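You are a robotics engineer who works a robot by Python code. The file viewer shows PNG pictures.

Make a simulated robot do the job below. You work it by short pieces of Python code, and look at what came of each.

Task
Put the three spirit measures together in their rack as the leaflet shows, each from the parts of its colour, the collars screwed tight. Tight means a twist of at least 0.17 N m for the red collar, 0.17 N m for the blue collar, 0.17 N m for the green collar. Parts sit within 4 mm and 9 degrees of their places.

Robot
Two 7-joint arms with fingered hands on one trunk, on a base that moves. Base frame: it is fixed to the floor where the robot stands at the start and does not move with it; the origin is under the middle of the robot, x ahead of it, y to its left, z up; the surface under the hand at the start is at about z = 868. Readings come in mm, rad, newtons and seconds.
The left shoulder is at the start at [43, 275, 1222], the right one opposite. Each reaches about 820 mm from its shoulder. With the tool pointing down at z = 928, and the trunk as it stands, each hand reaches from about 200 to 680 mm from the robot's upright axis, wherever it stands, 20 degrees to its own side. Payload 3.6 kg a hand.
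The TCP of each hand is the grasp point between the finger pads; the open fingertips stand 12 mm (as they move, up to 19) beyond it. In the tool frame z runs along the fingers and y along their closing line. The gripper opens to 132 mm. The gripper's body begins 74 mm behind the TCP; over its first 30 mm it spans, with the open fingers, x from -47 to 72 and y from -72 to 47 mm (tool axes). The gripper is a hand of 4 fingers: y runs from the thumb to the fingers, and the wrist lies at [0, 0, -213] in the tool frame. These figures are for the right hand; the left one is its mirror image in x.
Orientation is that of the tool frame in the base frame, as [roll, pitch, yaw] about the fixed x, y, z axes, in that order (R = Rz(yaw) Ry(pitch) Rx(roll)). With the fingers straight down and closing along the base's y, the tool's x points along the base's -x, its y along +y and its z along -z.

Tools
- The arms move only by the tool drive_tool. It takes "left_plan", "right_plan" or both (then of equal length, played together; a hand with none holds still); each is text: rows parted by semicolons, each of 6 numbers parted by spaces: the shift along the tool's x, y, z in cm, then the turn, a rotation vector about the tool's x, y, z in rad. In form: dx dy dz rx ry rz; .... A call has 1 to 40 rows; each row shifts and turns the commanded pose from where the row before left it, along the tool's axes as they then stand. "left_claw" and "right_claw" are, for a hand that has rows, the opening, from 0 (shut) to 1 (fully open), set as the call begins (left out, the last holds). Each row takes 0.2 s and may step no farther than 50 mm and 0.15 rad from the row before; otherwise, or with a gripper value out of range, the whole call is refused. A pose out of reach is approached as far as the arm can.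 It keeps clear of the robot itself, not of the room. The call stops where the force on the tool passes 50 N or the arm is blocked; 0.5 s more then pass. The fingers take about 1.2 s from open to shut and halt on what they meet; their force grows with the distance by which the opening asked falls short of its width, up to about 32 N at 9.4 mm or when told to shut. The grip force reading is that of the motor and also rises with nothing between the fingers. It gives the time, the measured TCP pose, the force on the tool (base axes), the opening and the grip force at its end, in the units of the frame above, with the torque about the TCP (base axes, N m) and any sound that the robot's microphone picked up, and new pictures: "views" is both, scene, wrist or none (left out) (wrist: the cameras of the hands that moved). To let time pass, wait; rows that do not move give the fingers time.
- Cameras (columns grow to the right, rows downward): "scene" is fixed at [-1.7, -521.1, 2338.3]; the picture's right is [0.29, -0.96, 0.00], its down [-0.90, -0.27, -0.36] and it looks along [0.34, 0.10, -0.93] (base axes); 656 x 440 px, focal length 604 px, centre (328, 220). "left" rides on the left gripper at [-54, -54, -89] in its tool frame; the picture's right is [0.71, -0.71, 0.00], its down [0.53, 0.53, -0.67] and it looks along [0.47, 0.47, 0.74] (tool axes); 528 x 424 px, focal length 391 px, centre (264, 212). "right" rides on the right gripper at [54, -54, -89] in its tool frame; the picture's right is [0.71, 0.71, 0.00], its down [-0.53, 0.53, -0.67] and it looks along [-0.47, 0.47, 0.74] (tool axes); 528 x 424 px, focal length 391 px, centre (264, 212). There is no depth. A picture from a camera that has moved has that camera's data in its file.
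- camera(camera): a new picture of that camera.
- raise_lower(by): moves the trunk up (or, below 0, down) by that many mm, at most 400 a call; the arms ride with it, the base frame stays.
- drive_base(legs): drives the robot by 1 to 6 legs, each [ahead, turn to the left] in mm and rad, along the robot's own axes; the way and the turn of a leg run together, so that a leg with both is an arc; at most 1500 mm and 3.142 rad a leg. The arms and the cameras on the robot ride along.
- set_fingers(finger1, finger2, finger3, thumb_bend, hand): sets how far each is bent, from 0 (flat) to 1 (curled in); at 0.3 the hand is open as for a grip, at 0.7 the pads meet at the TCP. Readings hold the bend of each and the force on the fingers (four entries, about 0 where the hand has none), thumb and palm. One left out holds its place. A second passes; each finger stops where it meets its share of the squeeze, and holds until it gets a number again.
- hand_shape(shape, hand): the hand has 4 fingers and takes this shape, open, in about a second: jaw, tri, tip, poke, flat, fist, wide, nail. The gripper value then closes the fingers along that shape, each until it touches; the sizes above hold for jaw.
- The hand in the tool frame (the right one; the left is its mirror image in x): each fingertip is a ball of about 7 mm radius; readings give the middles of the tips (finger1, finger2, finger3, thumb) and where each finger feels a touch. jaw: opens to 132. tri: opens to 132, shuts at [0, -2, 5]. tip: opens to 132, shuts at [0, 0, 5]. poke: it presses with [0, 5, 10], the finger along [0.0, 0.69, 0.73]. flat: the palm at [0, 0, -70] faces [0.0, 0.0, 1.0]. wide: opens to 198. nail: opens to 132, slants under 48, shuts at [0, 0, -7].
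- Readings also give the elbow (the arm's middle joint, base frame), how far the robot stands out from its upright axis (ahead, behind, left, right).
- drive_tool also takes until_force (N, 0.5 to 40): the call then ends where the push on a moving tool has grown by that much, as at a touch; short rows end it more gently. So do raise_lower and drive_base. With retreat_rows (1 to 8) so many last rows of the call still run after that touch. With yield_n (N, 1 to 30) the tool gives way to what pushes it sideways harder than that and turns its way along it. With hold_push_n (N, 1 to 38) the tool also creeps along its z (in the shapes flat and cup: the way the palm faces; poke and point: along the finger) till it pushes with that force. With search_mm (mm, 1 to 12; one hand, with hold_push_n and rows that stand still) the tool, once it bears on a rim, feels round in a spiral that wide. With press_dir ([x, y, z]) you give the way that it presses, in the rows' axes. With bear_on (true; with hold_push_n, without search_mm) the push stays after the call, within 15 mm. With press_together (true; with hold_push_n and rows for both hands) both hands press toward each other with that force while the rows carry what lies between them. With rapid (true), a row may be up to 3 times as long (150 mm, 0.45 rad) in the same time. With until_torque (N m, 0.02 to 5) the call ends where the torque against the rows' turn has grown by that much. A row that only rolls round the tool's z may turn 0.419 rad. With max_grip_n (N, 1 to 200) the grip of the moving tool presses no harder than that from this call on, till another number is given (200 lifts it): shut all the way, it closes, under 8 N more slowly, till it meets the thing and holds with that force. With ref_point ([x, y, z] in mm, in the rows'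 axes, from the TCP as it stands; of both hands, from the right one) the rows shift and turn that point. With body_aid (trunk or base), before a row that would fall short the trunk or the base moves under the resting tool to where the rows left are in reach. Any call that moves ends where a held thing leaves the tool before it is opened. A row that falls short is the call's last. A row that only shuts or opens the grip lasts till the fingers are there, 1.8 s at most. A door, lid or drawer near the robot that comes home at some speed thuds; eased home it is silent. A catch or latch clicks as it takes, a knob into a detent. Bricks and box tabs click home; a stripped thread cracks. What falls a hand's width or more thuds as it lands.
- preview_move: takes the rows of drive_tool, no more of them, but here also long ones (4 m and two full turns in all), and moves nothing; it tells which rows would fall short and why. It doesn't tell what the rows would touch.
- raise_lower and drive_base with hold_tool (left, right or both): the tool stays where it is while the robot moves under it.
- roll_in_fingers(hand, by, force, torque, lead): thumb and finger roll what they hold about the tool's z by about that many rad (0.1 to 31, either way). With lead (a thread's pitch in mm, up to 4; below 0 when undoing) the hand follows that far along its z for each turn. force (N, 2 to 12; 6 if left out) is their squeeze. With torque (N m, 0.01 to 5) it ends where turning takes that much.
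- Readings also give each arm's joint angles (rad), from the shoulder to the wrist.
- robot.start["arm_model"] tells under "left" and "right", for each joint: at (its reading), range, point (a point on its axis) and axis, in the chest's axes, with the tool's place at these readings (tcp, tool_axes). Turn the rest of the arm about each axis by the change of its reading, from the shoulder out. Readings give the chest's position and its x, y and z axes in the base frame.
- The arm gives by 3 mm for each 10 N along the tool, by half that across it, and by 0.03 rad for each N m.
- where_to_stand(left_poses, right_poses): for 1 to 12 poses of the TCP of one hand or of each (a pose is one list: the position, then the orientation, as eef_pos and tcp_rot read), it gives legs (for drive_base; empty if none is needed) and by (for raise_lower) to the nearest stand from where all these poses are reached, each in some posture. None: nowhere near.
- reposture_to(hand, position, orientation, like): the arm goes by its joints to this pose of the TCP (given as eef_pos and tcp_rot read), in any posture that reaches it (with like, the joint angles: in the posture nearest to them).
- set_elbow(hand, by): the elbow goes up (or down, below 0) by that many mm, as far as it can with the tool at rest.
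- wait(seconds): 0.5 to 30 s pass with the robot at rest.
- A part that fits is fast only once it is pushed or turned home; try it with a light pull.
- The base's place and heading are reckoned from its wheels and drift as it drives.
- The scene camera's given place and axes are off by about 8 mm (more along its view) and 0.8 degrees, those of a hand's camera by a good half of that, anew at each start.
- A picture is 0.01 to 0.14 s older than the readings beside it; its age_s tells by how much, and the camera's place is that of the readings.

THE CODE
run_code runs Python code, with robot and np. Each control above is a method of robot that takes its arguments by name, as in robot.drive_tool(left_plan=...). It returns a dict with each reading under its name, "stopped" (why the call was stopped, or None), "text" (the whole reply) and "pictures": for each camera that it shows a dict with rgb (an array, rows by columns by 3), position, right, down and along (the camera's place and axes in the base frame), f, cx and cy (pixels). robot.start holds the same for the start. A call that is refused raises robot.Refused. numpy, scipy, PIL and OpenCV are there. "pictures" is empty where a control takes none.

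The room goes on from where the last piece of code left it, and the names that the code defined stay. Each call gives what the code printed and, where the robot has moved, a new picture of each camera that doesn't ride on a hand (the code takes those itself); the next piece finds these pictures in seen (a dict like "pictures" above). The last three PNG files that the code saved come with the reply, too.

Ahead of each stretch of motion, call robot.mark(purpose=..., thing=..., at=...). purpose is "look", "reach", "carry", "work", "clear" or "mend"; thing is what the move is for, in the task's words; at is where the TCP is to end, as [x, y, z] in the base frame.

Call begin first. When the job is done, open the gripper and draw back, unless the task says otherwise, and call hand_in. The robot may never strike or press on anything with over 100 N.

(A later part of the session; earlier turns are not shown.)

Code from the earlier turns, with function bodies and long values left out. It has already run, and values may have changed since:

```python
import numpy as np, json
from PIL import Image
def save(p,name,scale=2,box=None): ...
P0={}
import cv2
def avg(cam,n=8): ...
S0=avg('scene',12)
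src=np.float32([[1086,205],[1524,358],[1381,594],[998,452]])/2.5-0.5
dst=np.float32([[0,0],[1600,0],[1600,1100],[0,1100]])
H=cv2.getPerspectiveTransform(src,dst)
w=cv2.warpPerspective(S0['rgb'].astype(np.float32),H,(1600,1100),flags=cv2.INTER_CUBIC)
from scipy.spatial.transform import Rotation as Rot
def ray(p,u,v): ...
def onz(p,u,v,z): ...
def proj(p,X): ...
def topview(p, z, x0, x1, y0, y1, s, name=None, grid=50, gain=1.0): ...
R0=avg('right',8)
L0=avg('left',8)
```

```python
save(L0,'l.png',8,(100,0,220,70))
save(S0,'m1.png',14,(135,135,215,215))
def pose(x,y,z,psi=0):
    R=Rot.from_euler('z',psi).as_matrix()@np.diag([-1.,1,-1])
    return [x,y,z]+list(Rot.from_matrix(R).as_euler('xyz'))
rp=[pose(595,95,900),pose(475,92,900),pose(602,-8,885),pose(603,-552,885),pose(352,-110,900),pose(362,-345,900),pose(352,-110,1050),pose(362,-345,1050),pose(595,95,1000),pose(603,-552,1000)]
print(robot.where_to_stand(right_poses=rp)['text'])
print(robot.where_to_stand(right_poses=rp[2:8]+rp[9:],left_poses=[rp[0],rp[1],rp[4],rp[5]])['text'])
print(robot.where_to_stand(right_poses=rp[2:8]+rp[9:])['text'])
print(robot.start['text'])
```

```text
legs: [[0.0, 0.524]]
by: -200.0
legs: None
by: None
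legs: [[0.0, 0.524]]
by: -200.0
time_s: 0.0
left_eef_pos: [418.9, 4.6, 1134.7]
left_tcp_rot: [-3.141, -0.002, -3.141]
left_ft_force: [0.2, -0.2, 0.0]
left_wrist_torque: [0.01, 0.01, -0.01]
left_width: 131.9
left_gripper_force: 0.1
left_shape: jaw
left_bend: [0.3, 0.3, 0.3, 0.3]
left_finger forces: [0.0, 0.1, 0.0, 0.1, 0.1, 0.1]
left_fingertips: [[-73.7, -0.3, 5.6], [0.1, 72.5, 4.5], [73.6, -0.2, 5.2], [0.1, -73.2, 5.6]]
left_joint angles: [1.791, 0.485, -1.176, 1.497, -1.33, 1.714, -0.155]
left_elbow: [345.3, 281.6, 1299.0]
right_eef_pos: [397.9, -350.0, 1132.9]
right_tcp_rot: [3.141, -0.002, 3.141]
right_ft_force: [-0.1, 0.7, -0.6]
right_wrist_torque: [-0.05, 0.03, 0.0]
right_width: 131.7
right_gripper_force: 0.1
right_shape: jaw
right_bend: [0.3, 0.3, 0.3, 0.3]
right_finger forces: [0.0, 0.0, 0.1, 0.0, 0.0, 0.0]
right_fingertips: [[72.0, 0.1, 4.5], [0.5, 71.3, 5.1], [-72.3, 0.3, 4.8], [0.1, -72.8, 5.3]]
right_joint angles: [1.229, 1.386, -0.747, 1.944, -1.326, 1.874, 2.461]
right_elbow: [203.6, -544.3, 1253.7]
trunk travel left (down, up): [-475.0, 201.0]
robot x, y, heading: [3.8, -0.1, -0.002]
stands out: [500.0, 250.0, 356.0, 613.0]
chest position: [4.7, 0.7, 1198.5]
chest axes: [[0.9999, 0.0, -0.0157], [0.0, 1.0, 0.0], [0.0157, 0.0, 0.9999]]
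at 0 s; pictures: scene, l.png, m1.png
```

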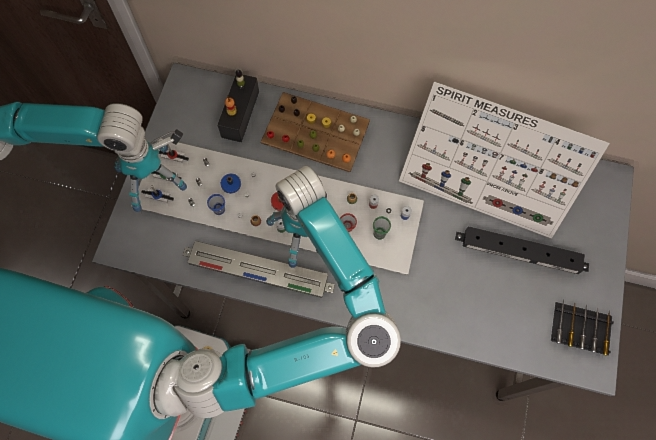

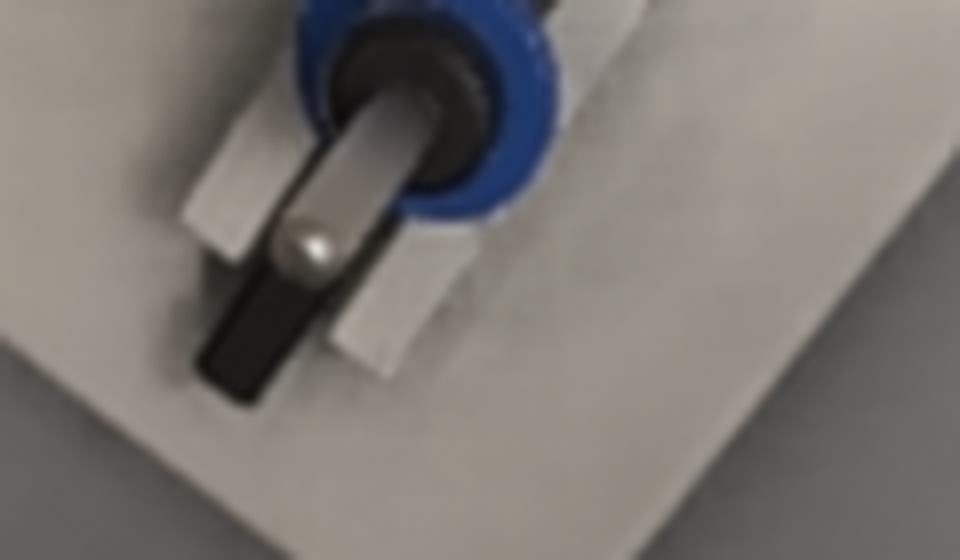

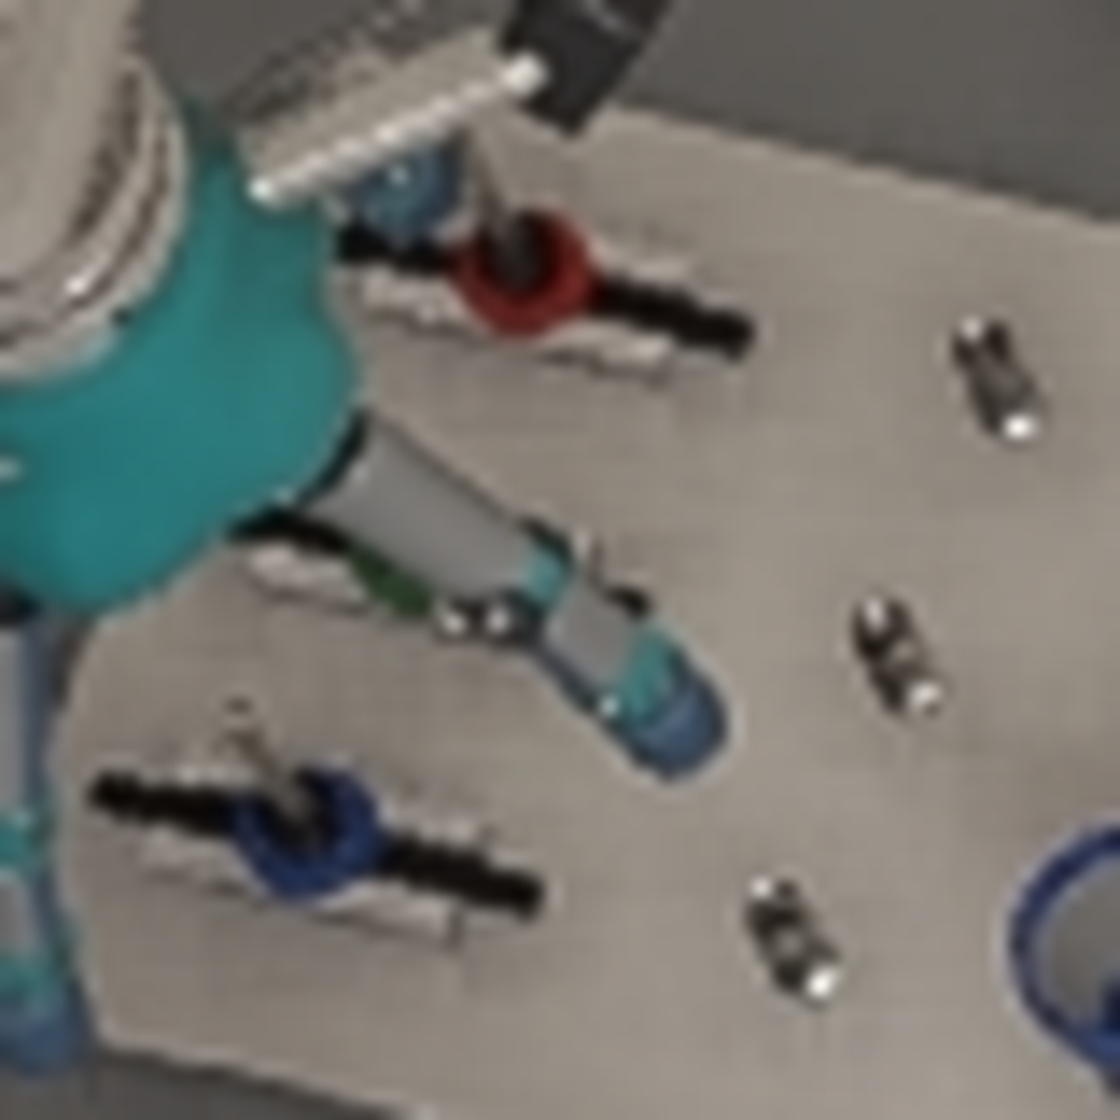

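```python
for name,ps in [('far spring',[pose(602,-8,885)]),('blue sleeve',[pose(603,-552,885)]),('red stem',[pose(595,95,900)]),('both',[pose(602,-8,885),pose(603,-552,885)]),('rack',[pose(352,-110,900),pose(362,-345,900),pose(352,-110,1050),pose(362,-345,1050)]),('far',[pose(750,-275,900)]),('far2',[pose(900,-275,900)])]:
    print(name,'R',robot.where_to_stand(right_poses=ps)['text'].replace('\n',' '),'| L',robot.where_to_stand(left_poses=ps)['text'].replace('\n',' '))
AM=robot.start['arm_model']
def fk(side,q):
    m=AM[side]; R=np.eye(3); t=np.zeros(3); pts=[]; axs=[]
    for i in range(7):
        a=np.array(m['axis'][i]);a/=np.linalg.norm(a); p=np.array(m['point'][i])
        pts.append(R@p+t); axs.append(R@a)
        Ri=Rot.from_rotvec(a*(q[i]-m['at'][i])).as_matrix()
        t=R@(p-Ri@p)+t; R=R@Ri
    return R@np.array(m['tcp'])+t, R@np.array(m['tool_axes']).T, np.array(pts), np.array(axs)
m=AM['right']; p,R,pts,axs=fk('right',m['at']); print(p,R,pts)
print(np.linalg.norm(pts[3]-pts[1]),np.linalg.norm(pts[5]-pts[3]))
for uv in [(400,100),(440,200),(440,60),(358,128),(460,50)]:
    print(uv,[onz(L0,*uv,z).round() for z in (868,700,500,300)])
```

```text
far spring R legs: [[0.0, 0.524]] by: -100.0 | L legs: [[0.0, -0.785], [106.1, 0.0], [0.0, 0.524]] by: 0.0
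blue sleeve R legs: [[0.0, -0.785], [212.1, 0.0], [0.0, 0.785]] by: 0.0 | L legs: [[0.0, -1.326], [618.5, 0.0], [0.0, 1.326]] by: 0.0
red stem R legs: [[0.0, -1.571], [-75.0, 0.0], [0.0, 2.094]] by: -100.0 | L legs: [[0.0, -0.524]] by: 0.0
both R legs: [[0.0, -0.785], [106.1, 0.0], [0.0, 1.309]] by: 0.0 | L legs: [[0.0, -1.293], [546.0, 0.0], [0.0, 1.031]] by: 0.0
rack R legs: [] by: 0.0 | L legs: [[0.0, -1.25], [237.2, 0.0], [0.0, 1.25]] by: 0.0
far R legs: [[0.0, -0.785], [106.1, 0.0], [0.0, 1.309]] by: -100.0 | L legs: [[0.0, -1.107], [335.4, 0.0], [0.0, 0.583]] by: 0.0
far2 R legs: [[0.0, -0.785], [212.1, 0.0], [0.0, 1.833]] by: -100.0 | L legs: [[0.0, -1.107], [335.4, 0.0], [0.0, 0.059]] by: -100.0
[ 393.8 -349.5  -56.7] [[-9.999e-01  0.000e+00  1.550e-02]
 [ 0.000e+00  1.000e+00  3.000e-04]
 [-1.550e-02  3.000e-04 -9.999e-01]] [[  18.9 -214.5    1.5]
 [  37.8 -278.6   14.3]
 [  78.9 -362.1   24.8]
 [ 198.4 -543.7   60.4]
 [ 273.8 -494.8   95.8]
 [ 390.5 -349.5  156.2]
 [ 391.3 -349.5  101.2]]
313.3617398470975 289.47139755077706
(400, 100) [array([255., -19., 868.]), array([153.,  -5., 700.]), array([ 31.,  11., 500.]), array([-90.,  27., 300.])]
(440, 200) [array([109.,  17., 868.]), array([-61.,  47., 700.]), array([-264.,   83.,  500.]), array([-466.,  119.,  300.])]
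(440, 60) [array([263., -66., 868.]), array([165., -74., 700.]), array([ 48., -85., 500.]), array([-69., -95., 300.])]
(358, 128) [array([259.,  29., 868.]), array([158.,  64., 700.]), array([ 39., 107., 500.]), array([-80., 150., 300.])]
(460, 50) [array([259., -83., 868.]), array([ 158., -100.,  700.]), array([  39., -119.,  500.]), array([ -80., -139.,  300.])]
at 0 s; pictures: scene
```

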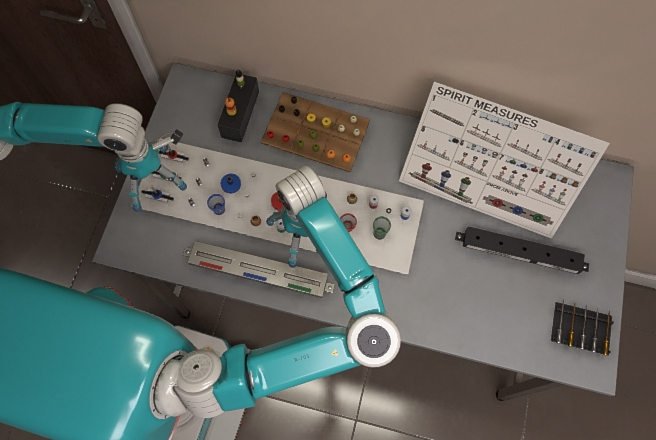

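```python
r=robot.camera(camera='right'); print(r['text']); print({k:v for k,v in r['pictures']['right'].items() if k!='rgb'})
from scipy.optimize import least_squares
RD=np.diag([-1.,1,-1])
def Rpsi(psi): return Rot.from_euler('z',psi).as_matrix()@RD
CH_p=np.array(robot.start['chest position']); CH_R=np.array(robot.start['chest axes']).T
def ik(side,P,R,q0,th=0,dx=0,dz=0):
    Rz=Rot.from_euler('z',th).as_matrix(); cp=Rz@CH_p+[dx,0,dz]; cR=Rz@CH_R
    Pc=cR.T@(np.array(P,float)-cp); Rc=cR.T@R
    rg=np.array(AM[side]['range'])
    def f(q):
        p,Rr,_,_=fk(side,q); return np.r_[(p-Pc),200*Rot.from_matrix(Rr@Rc.T).as_rotvec(),0.5*(q-q0)]
    s=least_squares(f,np.clip(q0,rg[:,0]+.02,rg[:,1]-.02),bounds=(rg[:,0]+.01,rg[:,1]-.01))
    e=f(s.x); el=cR@fk(side,s.x)[2][3]+cp
    return s.x,np.linalg.norm(e[:6]),el
q0=np.array(AM['right']['at'])
for th in (0.35,0.42):
  print('th',th)
  for P in [(595,95,900),(595,95,1000),(602,-8,885),(603,-552,885),(603,-552,1000),(352,-110,900),(357,-228,900),(357,-228,1000),(357,-228,1080),(362,-345,900),(362,-345,1050)]:
    q,e,el=ik('right',P,Rpsi(1.57),q0-np.r_[0,0,0,0,0,0,1.5],th); print(P,q.round(2),round(e,1),el.round())
for uv,zs in [((186,316),(0,)),((500,396),(0,)),((228,342),(200,300,400)),((178,326),(200,300,400)),((110,287),(100,200,300)),((160,318),(1100,1200,1300)),((50,275),(1100,1200,1300))]:
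    print(uv,[onz(S0,*uv,z).round() for z in zs])
```

```text
taken
{'position': array([ 344.3, -401.4, 1222. ]), 'right': array([-7.066e-01,  7.076e-01,  5.000e-04]), 'down': array([0.5276, 0.5265, 0.6667]), 'along': array([ 0.4715,  0.4714, -0.7452]), 'f': 391.1, 'cx': 264.0, 'cy': 212.0, 'age_s': 0.124}
th 0.35
(595, 95, 900) [ 1.35  0.31 -1.17  0.74 -1.79  1.47  1.02] 0.0 [ 421. -134. 1148.]
(595, 95, 1000) [ 1.48  0.39 -1.11  0.85 -1.72  1.63  1.07] 0.0 [ 432. -144. 1199.]
(602, -8, 885) [ 1.18  0.62 -1.12  1.14 -1.82  1.48  1.06] 0.0 [ 438. -244. 1130.]
(603, -552, 885) [ 0.62  1.42 -0.87  0.85 -1.43  1.3  -0.12] 0.0 [ 330. -490. 1171.]
(603, -552, 1000) [ 0.78  1.59 -0.88  0.95 -1.4   1.5  -0.08] 0.0 [ 319. -500. 1229.]
(352, -110, 900) [ 0.78  1.   -1.    2.38 -1.96  1.67  1.78] 0.0 [ 386. -397. 1095.]
(357, -228, 900) [ 0.58  1.5  -0.94  2.5  -1.91  1.34  1.51] 0.0 [ 314. -504. 1187.]
(357, -228, 1000) [ 0.33  1.17 -0.1   2.5  -1.59  2.    1.47] 7.5 [ 308. -486. 1096.]
(357, -228, 1080) [ 0.68  1.63 -0.27  2.5  -1.22  1.69  1.48] 0.0 [ 303. -509. 1247.]
(362, -345, 900) [ 0.66  1.96 -1.29  2.42 -1.8   0.88  1.11] 0.0 [ 240. -528. 1301.]
(362, -345, 1050) [ 1.15  2.26 -1.24  2.47 -1.26  1.25  0.83] 0.0 [ 155. -530. 1345.]
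th 0.42
(595, 95, 900) [ 1.29  0.45 -1.14  0.94 -1.81  1.49  1.13] 0.0 [ 446. -151. 1142.]
(595, 95, 1000) [ 1.42  0.53 -1.09  1.02 -1.72  1.65  1.17] 0.0 [ 456. -158. 1193.]
(602, -8, 885) [ 1.12  0.74 -1.09  1.27 -1.82  1.49  1.13] 0.0 [ 454. -255. 1129.]
(603, -552, 885) [ 0.47  1.54 -0.86  0.93 -1.3   1.22 -0.12] 0.0 [ 335. -492. 1188.]
(603, -552, 1000) [ 0.67  1.73 -0.96  1.03 -1.23  1.4  -0.1 ] 0.0 [ 322. -497. 1253.]
(352, -110, 900) [ 0.72  1.08 -0.97  2.45 -1.97  1.65  1.83] 0.0 [ 400. -395. 1101.]
(357, -228, 900) [-0.07  0.92 -0.06  2.5  -2.09  2.    1.21] 4.0 [ 244. -470. 1007.]
(357, -228, 1000) [ 0.17  1.36  0.    2.5  -1.51  1.83  1.44] 18.1 [ 312. -501. 1140.]
(357, -228, 1080) [-0.27  1.88  0.58  2.5  -1.15  1.49  1.39] 0.1 [ 279. -507. 1303.]
(362, -345, 900) [ 0.69  2.06 -1.44  2.47 -1.84  0.79  1.13] 0.0 [ 252. -512. 1322.]
(362, -345, 1050) [ 0.76  2.49 -1.04  2.5  -1.12  1.01  0.67] 0.1 [ 150. -480. 1406.]
(186, 316) [array([308., 149.,   0.])]
(500, 396) [array([  361., -1082.,     0.])]
(228, 342) [array([238., -83., 200.]), array([ 226., -104.,  300.]), array([ 215., -124.,  400.])]
(178, 326) [array([240., 106., 200.]), array([229.,  77., 300.]), array([217.,  48., 400.])]
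(110, 287) [array([316., 438., 100.]), array([302., 396., 200.]), array([288., 353., 300.])]
(160, 318) [array([ 143., -116., 1100.]), array([ 131., -149., 1200.]), array([ 120., -181., 1300.])]
(50, 275) [array([ 162.,  142., 1100.]), array([ 149.,   89., 1200.]), array([ 136.,   35., 1300.])]
at 0 s; pictures: none, as the robot has not moved
```

```python
for th in (0.17,0.22,0.26,0.30):
  print('th',th)
  for P in [(595,95,900),(595,95,980),(602,-8,885),(603,-552,885),(603,-552,1000),(610,-463,885),(357,-228,900),(357,-228,960),(357,-228,1000),(357,-228,1040),(362,-345,1000)]:
    q,e,el=ik('right',P,Rpsi(1.57),q0-np.r_[0,0,0,0,0,0,1.5],th); print(P,q.round(2),round(e,1),el.round())
```

```text
th 0.17
(595, 95, 900) [ 1.54 -0.08 -1.55  0.19 -1.37  1.31  0.72] 18.0 [ 342.  -86. 1164.]
(595, 95, 980) [ 1.67 -0.04 -1.51  0.19 -1.34  1.46  0.72] 12.0 [ 345.  -83. 1206.]
(602, -8, 885) [ 1.34  0.27 -1.18  0.68 -1.79  1.44  0.82] 0.0 [ 387. -196. 1142.]
(603, -552, 885) [ 1.02  1.04 -1.    0.42 -1.61  1.39 -0.28] 0.0 [ 339. -446. 1151.]
(603, -552, 1000) [ 1.15  1.21 -0.99  0.64 -1.63  1.59 -0.17] 0.0 [ 324. -474. 1208.]
(610, -463, 885) [ 0.97  1.1  -1.    0.87 -1.65  1.39  0.1 ] 0.0 [ 325. -464. 1151.]
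(357, -228, 900) [ 0.74  1.22 -0.96  2.33 -1.89  1.52  1.39] 0.0 [ 279. -506. 1135.]
(357, -228, 960) [ 0.86  1.29 -0.89  2.39 -1.7   1.59  1.42] 0.0 [ 285. -508. 1172.]
(357, -228, 1000) [ 0.96  1.33 -0.84  2.4  -1.57  1.62  1.43] 0.0 [ 288. -509. 1197.]
(357, -228, 1040) [ 1.05  1.36 -0.8   2.39 -1.43  1.67  1.43] 0.0 [ 289. -508. 1221.]
(362, -345, 1000) [ 0.87  1.82 -0.95  2.35 -1.46  1.31  0.97] 0.0 [ 179. -558. 1284.]
th 0.22
(595, 95, 900) [ 1.52 -0.04 -1.49  0.19 -1.43  1.35  0.73] 8.8 [ 354.  -79. 1164.]
(595, 95, 980) [ 1.64 -0.   -1.33  0.2  -1.52  1.51  0.73] 2.8 [ 357.  -77. 1206.]
(602, -8, 885) [ 1.3   0.38 -1.17  0.84 -1.8   1.45  0.9 ] 0.0 [ 403. -215. 1138.]
(603, -552, 885) [ 0.91  1.17 -0.96  0.61 -1.58  1.38 -0.2 ] 0.0 [ 332. -468. 1153.]
(603, -552, 1000) [ 1.05  1.33 -0.94  0.76 -1.59  1.58 -0.13] 0.0 [ 321. -486. 1209.]
(610, -463, 885) [ 0.89  1.2  -0.97  0.97 -1.62  1.38  0.14] 0.0 [ 326. -474. 1155.]
(357, -228, 900) [ 0.69  1.29 -0.94  2.38 -1.89  1.49  1.42] 0.0 [ 288. -507. 1146.]
(357, -228, 960) [ 0.82  1.37 -0.87  2.44 -1.69  1.54  1.45] 0.0 [ 293. -510. 1184.]
(357, -228, 1000) [ 0.92  1.42 -0.82  2.45 -1.55  1.58  1.45] 0.0 [ 293. -510. 1210.]
(357, -228, 1040) [ 1.02  1.46 -0.78  2.44 -1.41  1.62  1.45] 0.0 [ 293. -510. 1233.]
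(362, -345, 1000) [ 0.9   1.93 -1.04  2.39 -1.44  1.23  0.95] 0.0 [ 180. -550. 1306.]
th 0.26
(595, 95, 900) [ 1.49 -0.01 -1.28  0.2  -1.64  1.4   0.73] 1.4 [ 363.  -75. 1163.]
(595, 95, 980) [ 1.55  0.15 -1.15  0.49 -1.72  1.57  0.88] 0.0 [ 390. -109. 1199.]
(602, -8, 885) [ 1.26  0.46 -1.16  0.95 -1.81  1.47  0.96] 0.0 [ 415. -226. 1135.]
(603, -552, 885) [ 0.82  1.25 -0.93  0.7  -1.54  1.36 -0.16] 0.0 [ 329. -478. 1157.]
(603, -552, 1000) [ 0.97  1.41 -0.91  0.83 -1.54  1.57 -0.1 ] 0.0 [ 320. -493. 1213.]
(610, -463, 885) [ 0.82  1.27 -0.95  1.03 -1.59  1.35  0.17] 0.0 [ 328. -480. 1160.]
(357, -228, 900) [ 0.65  1.35 -0.93  2.42 -1.9   1.45  1.45] 0.0 [ 295. -508. 1156.]
(357, -228, 960) [ 0.79  1.44 -0.86  2.47 -1.69  1.5   1.47] 0.0 [ 298. -510. 1197.]
(357, -228, 1000) [ 0.89  1.5  -0.82  2.49 -1.54  1.53  1.46] 0.0 [ 297. -511. 1223.]
(357, -228, 1040) [ 0.99  1.54 -0.77  2.48 -1.39  1.58  1.45] 0.0 [ 294. -511. 1246.]
(362, -345, 1000) [ 0.93  2.01 -1.12  2.43 -1.43  1.18  0.94] 0.0 [ 181. -544. 1320.]
th 0.3
(595, 95, 900) [ 1.41  0.17 -1.18  0.54 -1.77  1.45  0.91] 0.0 [ 398. -113. 1154.]
(595, 95, 980) [ 1.5   0.27 -1.14  0.68 -1.73  1.58  0.98] 0.0 [ 411. -129. 1193.]
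(602, -8, 885) [ 1.23  0.53 -1.14  1.04 -1.82  1.47  1.01] 0.0 [ 426. -235. 1133.]
(603, -552, 885) [ 0.74  1.33 -0.9   0.78 -1.5   1.34 -0.14] 0.0 [ 329. -485. 1162.]
(603, -552, 1000) [ 0.89  1.49 -0.89  0.89 -1.49  1.54 -0.09] 0.0 [ 319. -498. 1218.]
(610, -463, 885) [ 0.76  1.34 -0.93  1.09 -1.56  1.33  0.18] 0.0 [ 330. -485. 1167.]
(357, -228, 900) [ 0.62  1.42 -0.93  2.45 -1.9   1.41  1.48] 0.0 [ 303. -507. 1168.]
(357, -228, 960) [ 0.57  1.43 -0.63  2.5  -1.7   1.57  1.47] 0.0 [ 298. -511. 1176.]
(357, -228, 1000) [ 0.48  1.28 -0.3   2.5  -1.59  1.85  1.48] 0.0 [ 302. -501. 1135.]
(357, -228, 1040) [ 0.77  1.54 -0.52  2.5  -1.38  1.64  1.47] 0.0 [ 301. -511. 1226.]
(362, -345, 1000) [ 0.96  2.09 -1.2   2.46 -1.43  1.13  0.92] 0.0 [ 180. -537. 1331.]
at 0 s; pictures: none, as the robot has not moved
```

```python
def tri(obs):
    A=np.zeros((3,3));b=np.zeros(3)
    for p,u,v in obs:
        d=ray(p,u,v);M=np.eye(3)-np.outer(d,d);A+=M;b+=M@np.array(p['position'])
    X=np.linalg.solve(A,b); return X,[ (proj(p,X)-[u,v]).round(1) for p,u,v in obs]
S0b=dict(S0); S0b['rgb']=np.clip(255*(S0['rgb']/255)**0.6,0,255)
L0b=dict(L0); L0b['rgb']=np.clip(255*(L0['rgb']/255)**0.6,0,255)
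save(S0b,'a.png',5,(0,230,300,440)); save(L0b,'b.png',3)
for uv in [(365,328),(335,355),(290,340),(430,300)]:
    print(uv,[onz(L0,*uv,z).round() for z in (1000,900,700,500,300,100)])
print([onz(S0,110,287,z).round() for z in (1000,900,700,500,300,100)])
```

```text
(365, 328) [array([ 136.,  137., 1000.]), array([-13., 219., 900.]), array([-310.,  382.,  700.]), array([-607.,  545.,  500.]), array([-904.,  708.,  300.]), array([-1201.,   871.,   100.])]
(335, 355) [array([ 113.,  195., 1000.]), array([-46., 302., 900.]), array([-363.,  517.,  700.]), array([-680.,  731.,  500.]), array([-997.,  946.,  300.]), array([-1315.,  1160.,   100.])]
(290, 340) [array([ 174.,  210., 1000.]), array([ 43., 323., 900.]), array([-220.,  551.,  700.]), array([-483.,  778.,  500.]), array([-747., 1005.,  300.]), array([-1010.,  1232.,   100.])]
(430, 300) [array([ 133.,   63., 1000.]), array([-17., 112., 900.]), array([-318.,  210.,  700.]), array([-618.,  308.,  500.]), array([-918.,  405.,  300.]), array([-1218.,   503.,   100.])]
[array([ 188.,   53., 1000.]), array([203.,  95., 900.]), array([231., 181., 700.]), array([259., 267., 500.]), array([288., 353., 300.]), array([316., 438., 100.])]
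at 0 s; pictures: a.png, b.png
```

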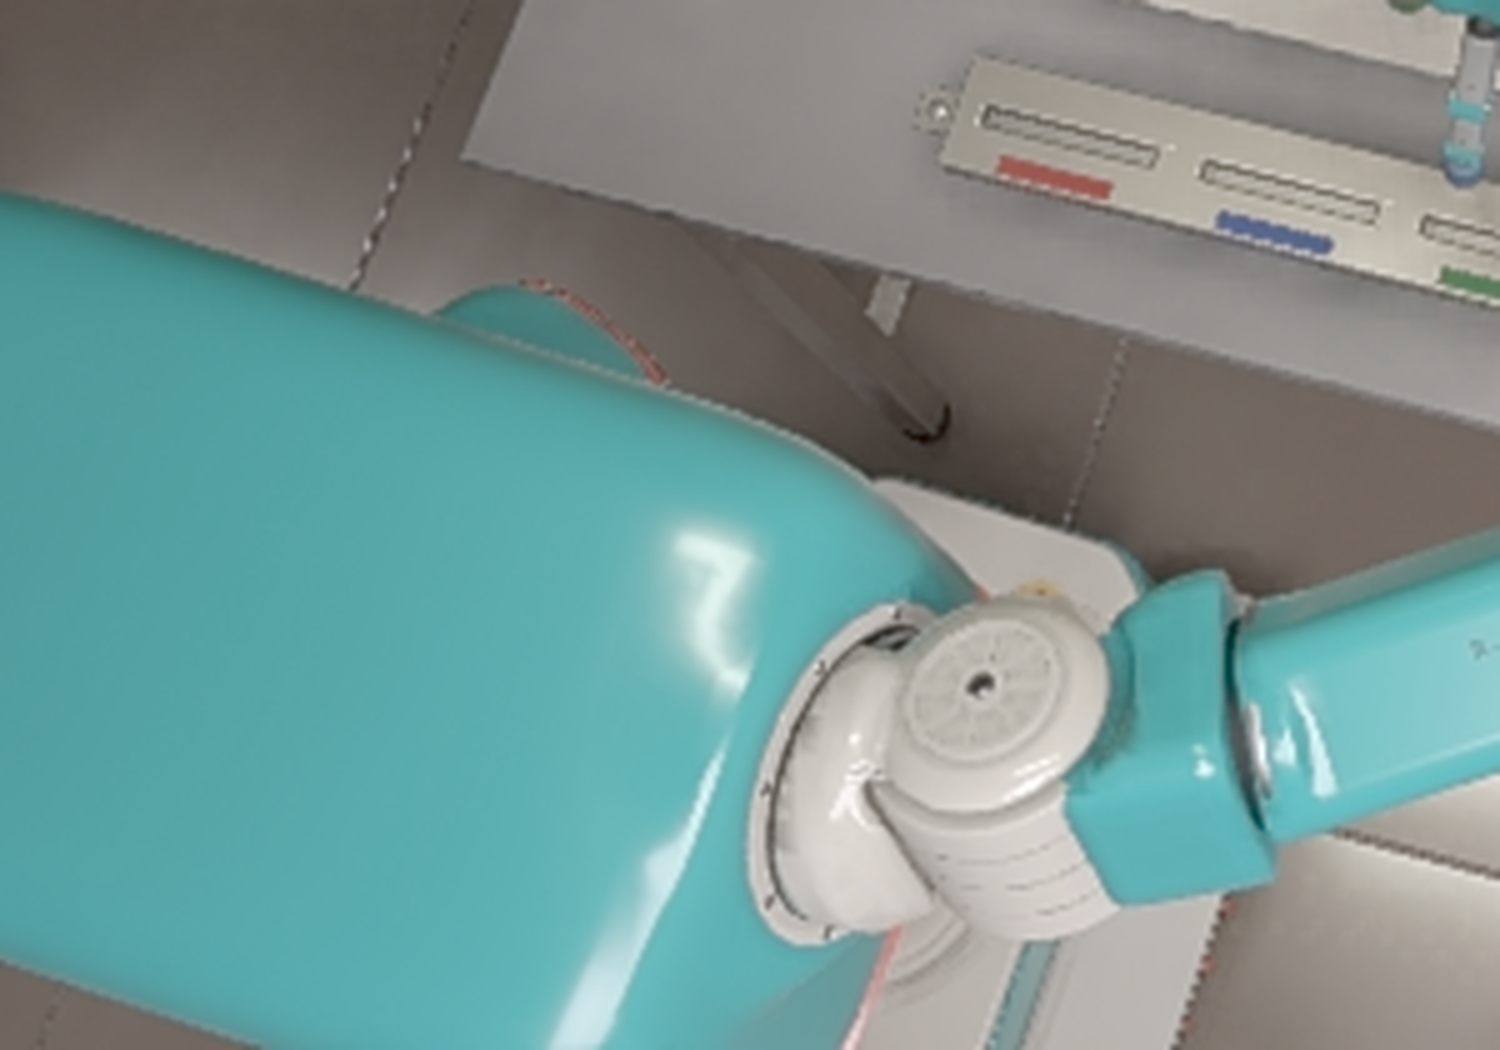

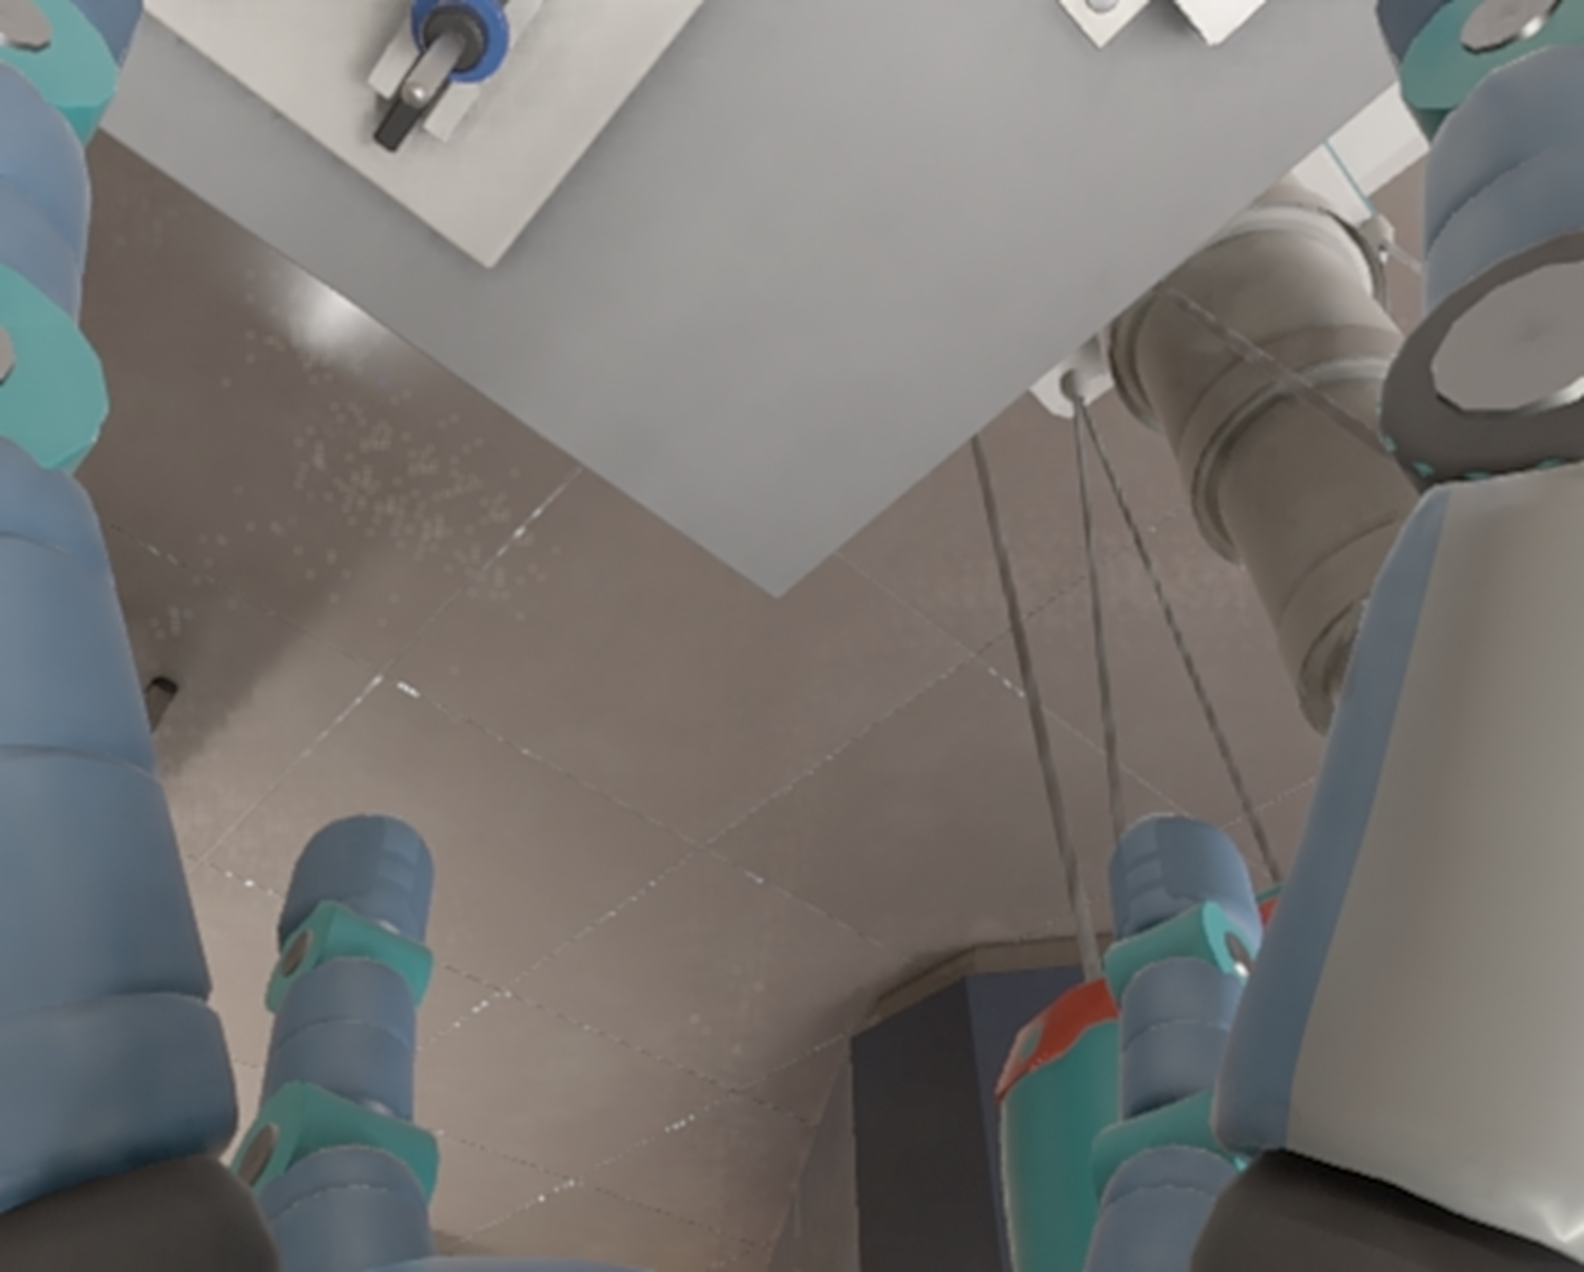

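```python
LOG=[]
def rmat(e): return Rot.from_euler('xyz',e).as_matrix()
ST=robot.start
def brief(r,side='right'):
    s=side+'_'
    R=rmat(r[s+'tcp_rot']); d=Rot.from_matrix(R@RD.T).as_euler('xyz')
    print('t',r['time_s'],'stop',r['stopped'],'| pos',r[s+'eef_pos'],'tilt',d[:2].round(4),'psi',d[2].round(4),'| F',r[s+'ft_force'],'T',r[s+'wrist_torque'],'w',r[s+'width'],'gf',r[s+'gripper_force'])
def upd(r,q=True):
    global ST
    ST=r; LOG.append({k:v for k,v in r.items() if k!='pictures'})
    if q: brief(r)
    return r
robot.mark(purpose='reach',thing='red stem',at=[595,95,900])
r=upd(robot.drive_base(legs=[[0,0.33]])); print(r['text'])
R1=avg('right',6); S1=avg('scene',10); L1=avg('left',6)
print({k:v for k,v in R1.items() if k!='rgb'})
save(R1,'r.png',2.5); topview(S1,868,250,750,-650,200,1.8,'t1.png'); save(L1,'l.png',1.5)
```

```text
t 2.0 stop None | pos [490.7, -216.8, 1135.1] tilt [-0.0016  0.001 ] psi 0.3326 | F [-0.5, 0.0, -0.9] T [-0.01, 0.01, 0.0] w 131.7 gf 0.0
time_s: 2.0
left_eef_pos: [394.7, 126.8, 1136.9]
left_tcp_rot: [-3.141, -0.002, -2.807]
left_ft_force: [0.8, 0.7, -0.4]
left_wrist_torque: [0.03, 0.0, -0.02]
left_width: 131.9
left_gripper_force: 0.1
left_shape: jaw
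left_bend: [0.3, 0.3, 0.3, 0.3]
left_finger forces: [0.1, 0.1, 0.0, 0.1, 0.0, 0.0]
left_fingertips: [[-73.7, -0.3, 5.6], [0.1, 72.5, 4.5], [73.6, -0.2, 5.2], [0.1, -73.2, 5.6]]
left_joint angles: [1.792, 0.485, -1.176, 1.496, -1.33, 1.714, -0.157]
left_elbow: [235.3, 366.0, 1302.5]
right_eef_pos: [490.7, -216.8, 1135.1]
right_tcp_rot: [-3.14, -0.001, -2.809]
right_ft_force: [-0.5, 0.0, -0.9]
right_wrist_torque: [-0.01, 0.01, 0.0]
right_width: 131.7
right_gripper_force: 0.0
right_shape: jaw
right_bend: [0.3, 0.3, 0.3, 0.3]
right_finger forces: [0.0, 0.0, 0.0, 0.0, 0.0, 0.0]
right_fingertips: [[72.0, 0.1, 4.5], [0.5, 71.3, 5.1], [-72.3, 0.3, 4.8], [0.1, -72.8, 5.3]]
right_joint angles: [1.229, 1.386, -0.747, 1.944, -1.325, 1.874, 2.461]
right_elbow: [368.7, -464.2, 1253.5]
trunk travel left (down, up): [-475.0, 201.0]
robot x, y, heading: [-0.4, -13.2, 0.332]
stands out: [499.0, 258.0, 356.0, 613.0]
chest position: [4.7, -15.2, 1197.7]
chest axes: [[0.9446, 0.3278, -0.0153], [-0.3278, 0.9447, 0.0], [0.0145, 0.005, 0.9999]]
{'position': array([ 457.1, -283.7, 1222.5]), 'right': array([-8.993e-01,  4.374e-01,  8.000e-04]), 'down': array([0.3263, 0.6695, 0.6673]), 'along': array([ 0.2914,  0.6004, -0.7447]), 'f': 391.1, 'cx': 264.0, 'cy': 212.0, 'age_s': 0.119}
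at 2 s; pictures: scene, r.png, t1.png, l.png
```

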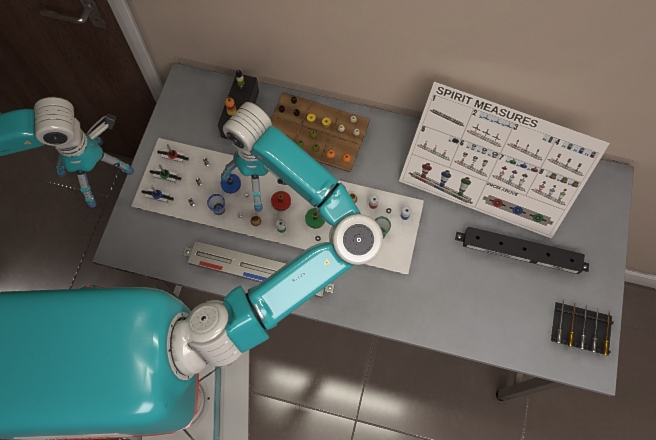

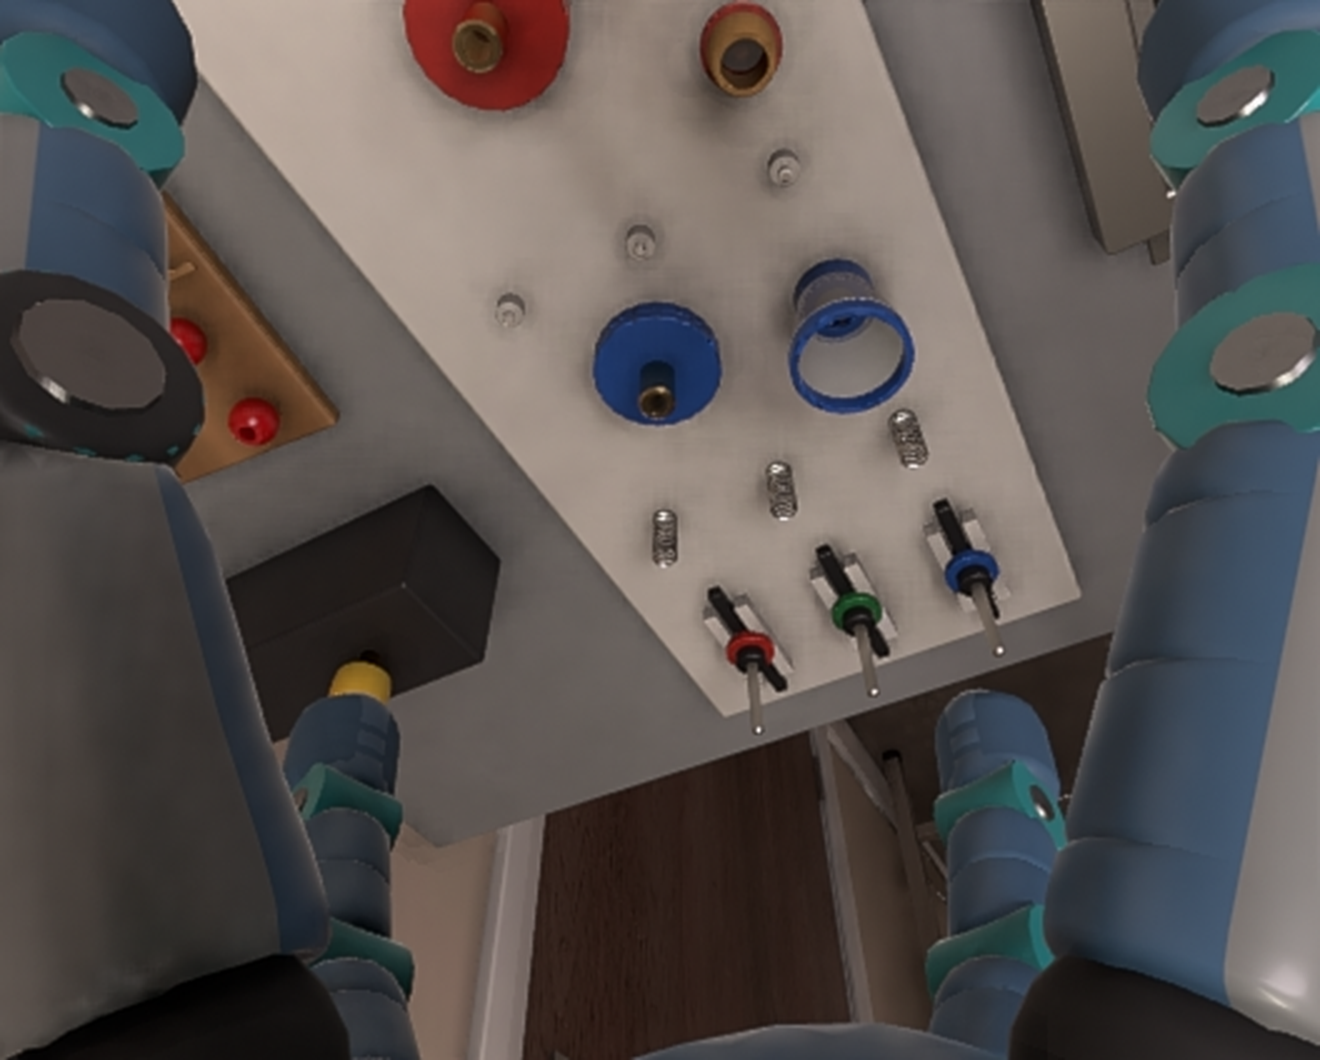

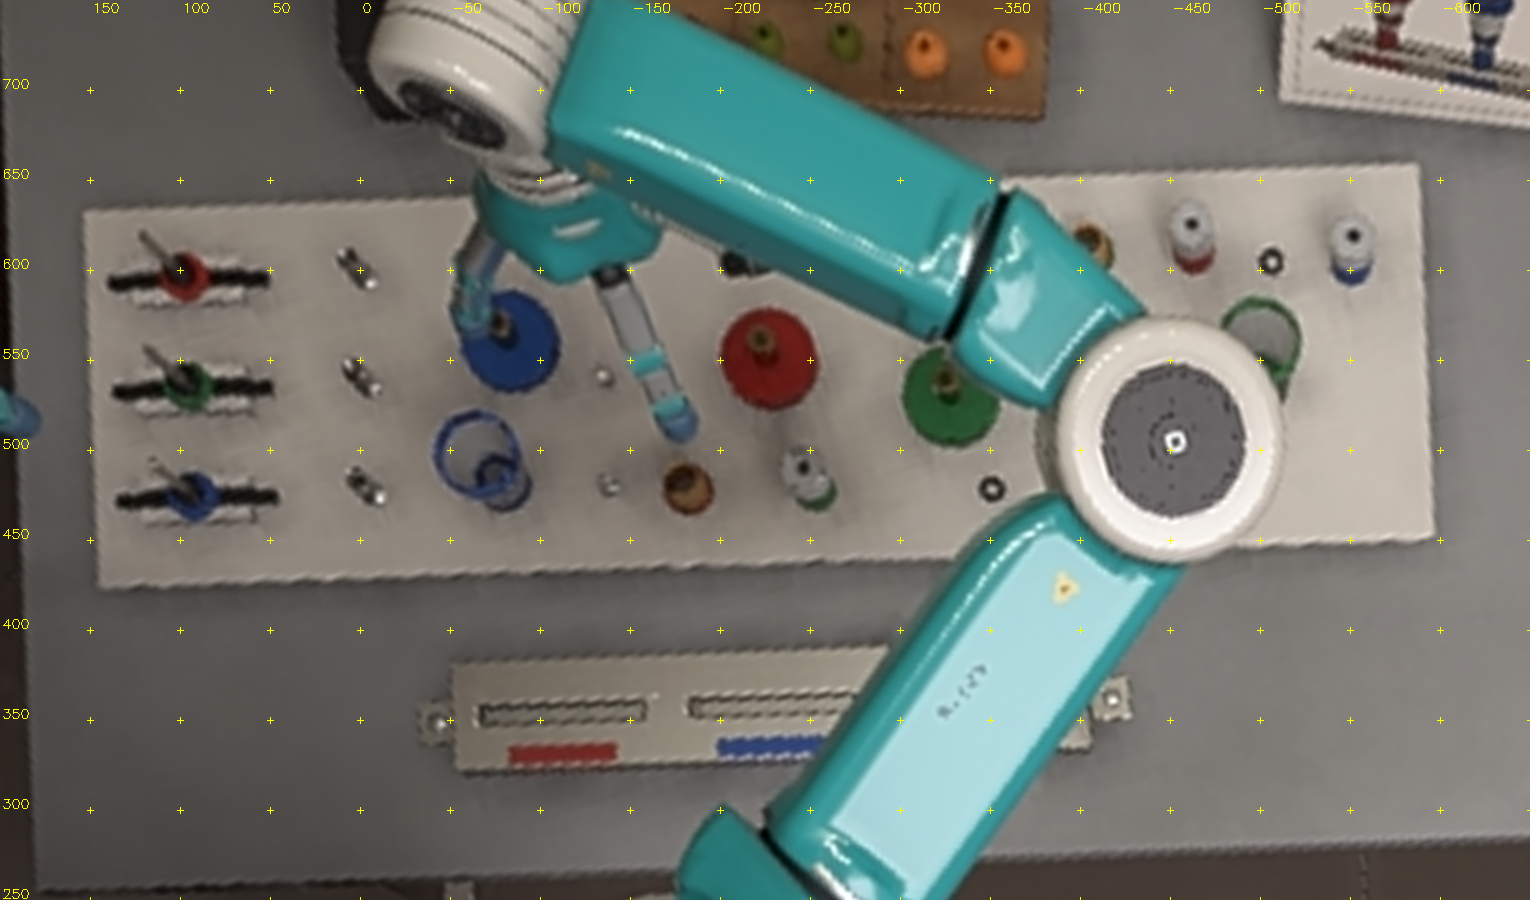

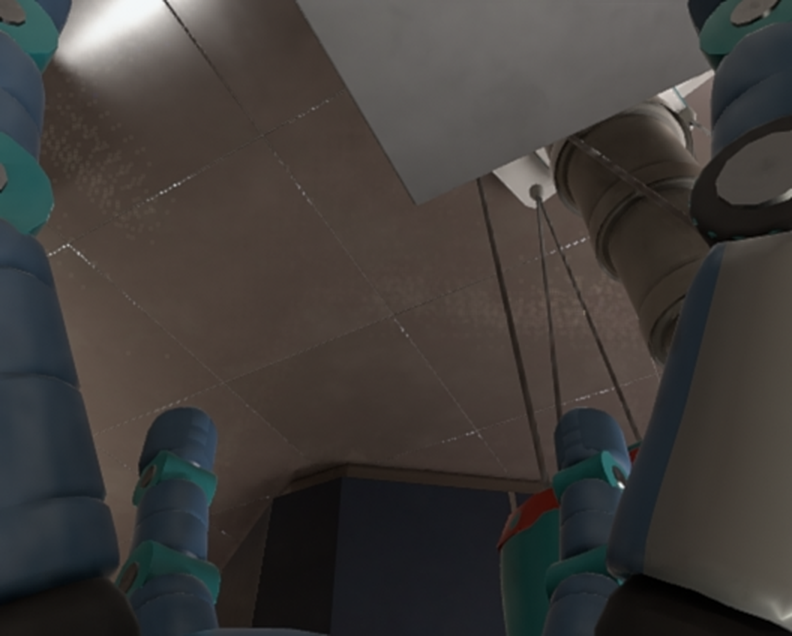

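```python
def zoom(p,box,scale,name,marks=None,gamma=1.0,step=10):
    x0,y0,x1,y1=box
    im=np.asarray(p['rgb'],np.float32)
    M=np.float32([[scale,0,-x0*scale+scale/2-.5],[0,scale,-y0*scale+scale/2-.5]])
    w=cv2.warpAffine(im,M,(int((x1-x0)*scale),int((y1-y0)*scale)),flags=cv2.INTER_CUBIC)
    w=np.ascontiguousarray((255*(np.clip(w,0,255)/255)**gamma).astype(np.uint8))
    if step:
        for u in range(int(np.ceil(x0/step)*step),int(x1),step):
            c=int((u-x0)*scale); cv2.line(w,(c,0),(c,6),(255,255,0),1); cv2.putText(w,str(u),(c+2,16),0,0.4,(255,255,0),1)
        for v in range(int(np.ceil(y0/step)*step),int(y1),step):
            c=int((v-y0)*scale); cv2.line(w,(0,c),(6,c),(255,255,0),1); cv2.putText(w,str(v),(8,c+4),0,0.4,(255,255,0),1)
    if marks is not None:
        for k,mk in enumerate(marks):
            col=[(0,255,0),(255,0,255),(0,255,255),(255,128,0)][k%4]
            for u,v in np.atleast_2d(mk):
                cv2.circle(w,(int(round(((u-x0)*scale-.5)*16)),int(round(((v-y0)*scale-.5)*16))),20,col,-1,cv2.LINE_AA,4)
    if name: Image.fromarray(w).save(name)
    return w
zoom(R1,(250,150,430,305),8,'a.png',gamma=0.8)
zoom(S1,(130,130,230,220),12,'b.png',gamma=0.8)
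print({k:v for k,v in L1.items() if k!='rgb'})
```

```text
{'position': array([ 462.7,   92. , 1226.6]), 'right': array([-0.4359, -0.8999,  0.0022]), 'down': array([-0.6682,  0.3254,  0.669 ]), 'along': array([-0.6029,  0.2902, -0.7432]), 'f': 391.1, 'cx': 264.0, 'cy': 212.0, 'age_s': 0.138}
at 2 s; pictures: a.png, b.png
```

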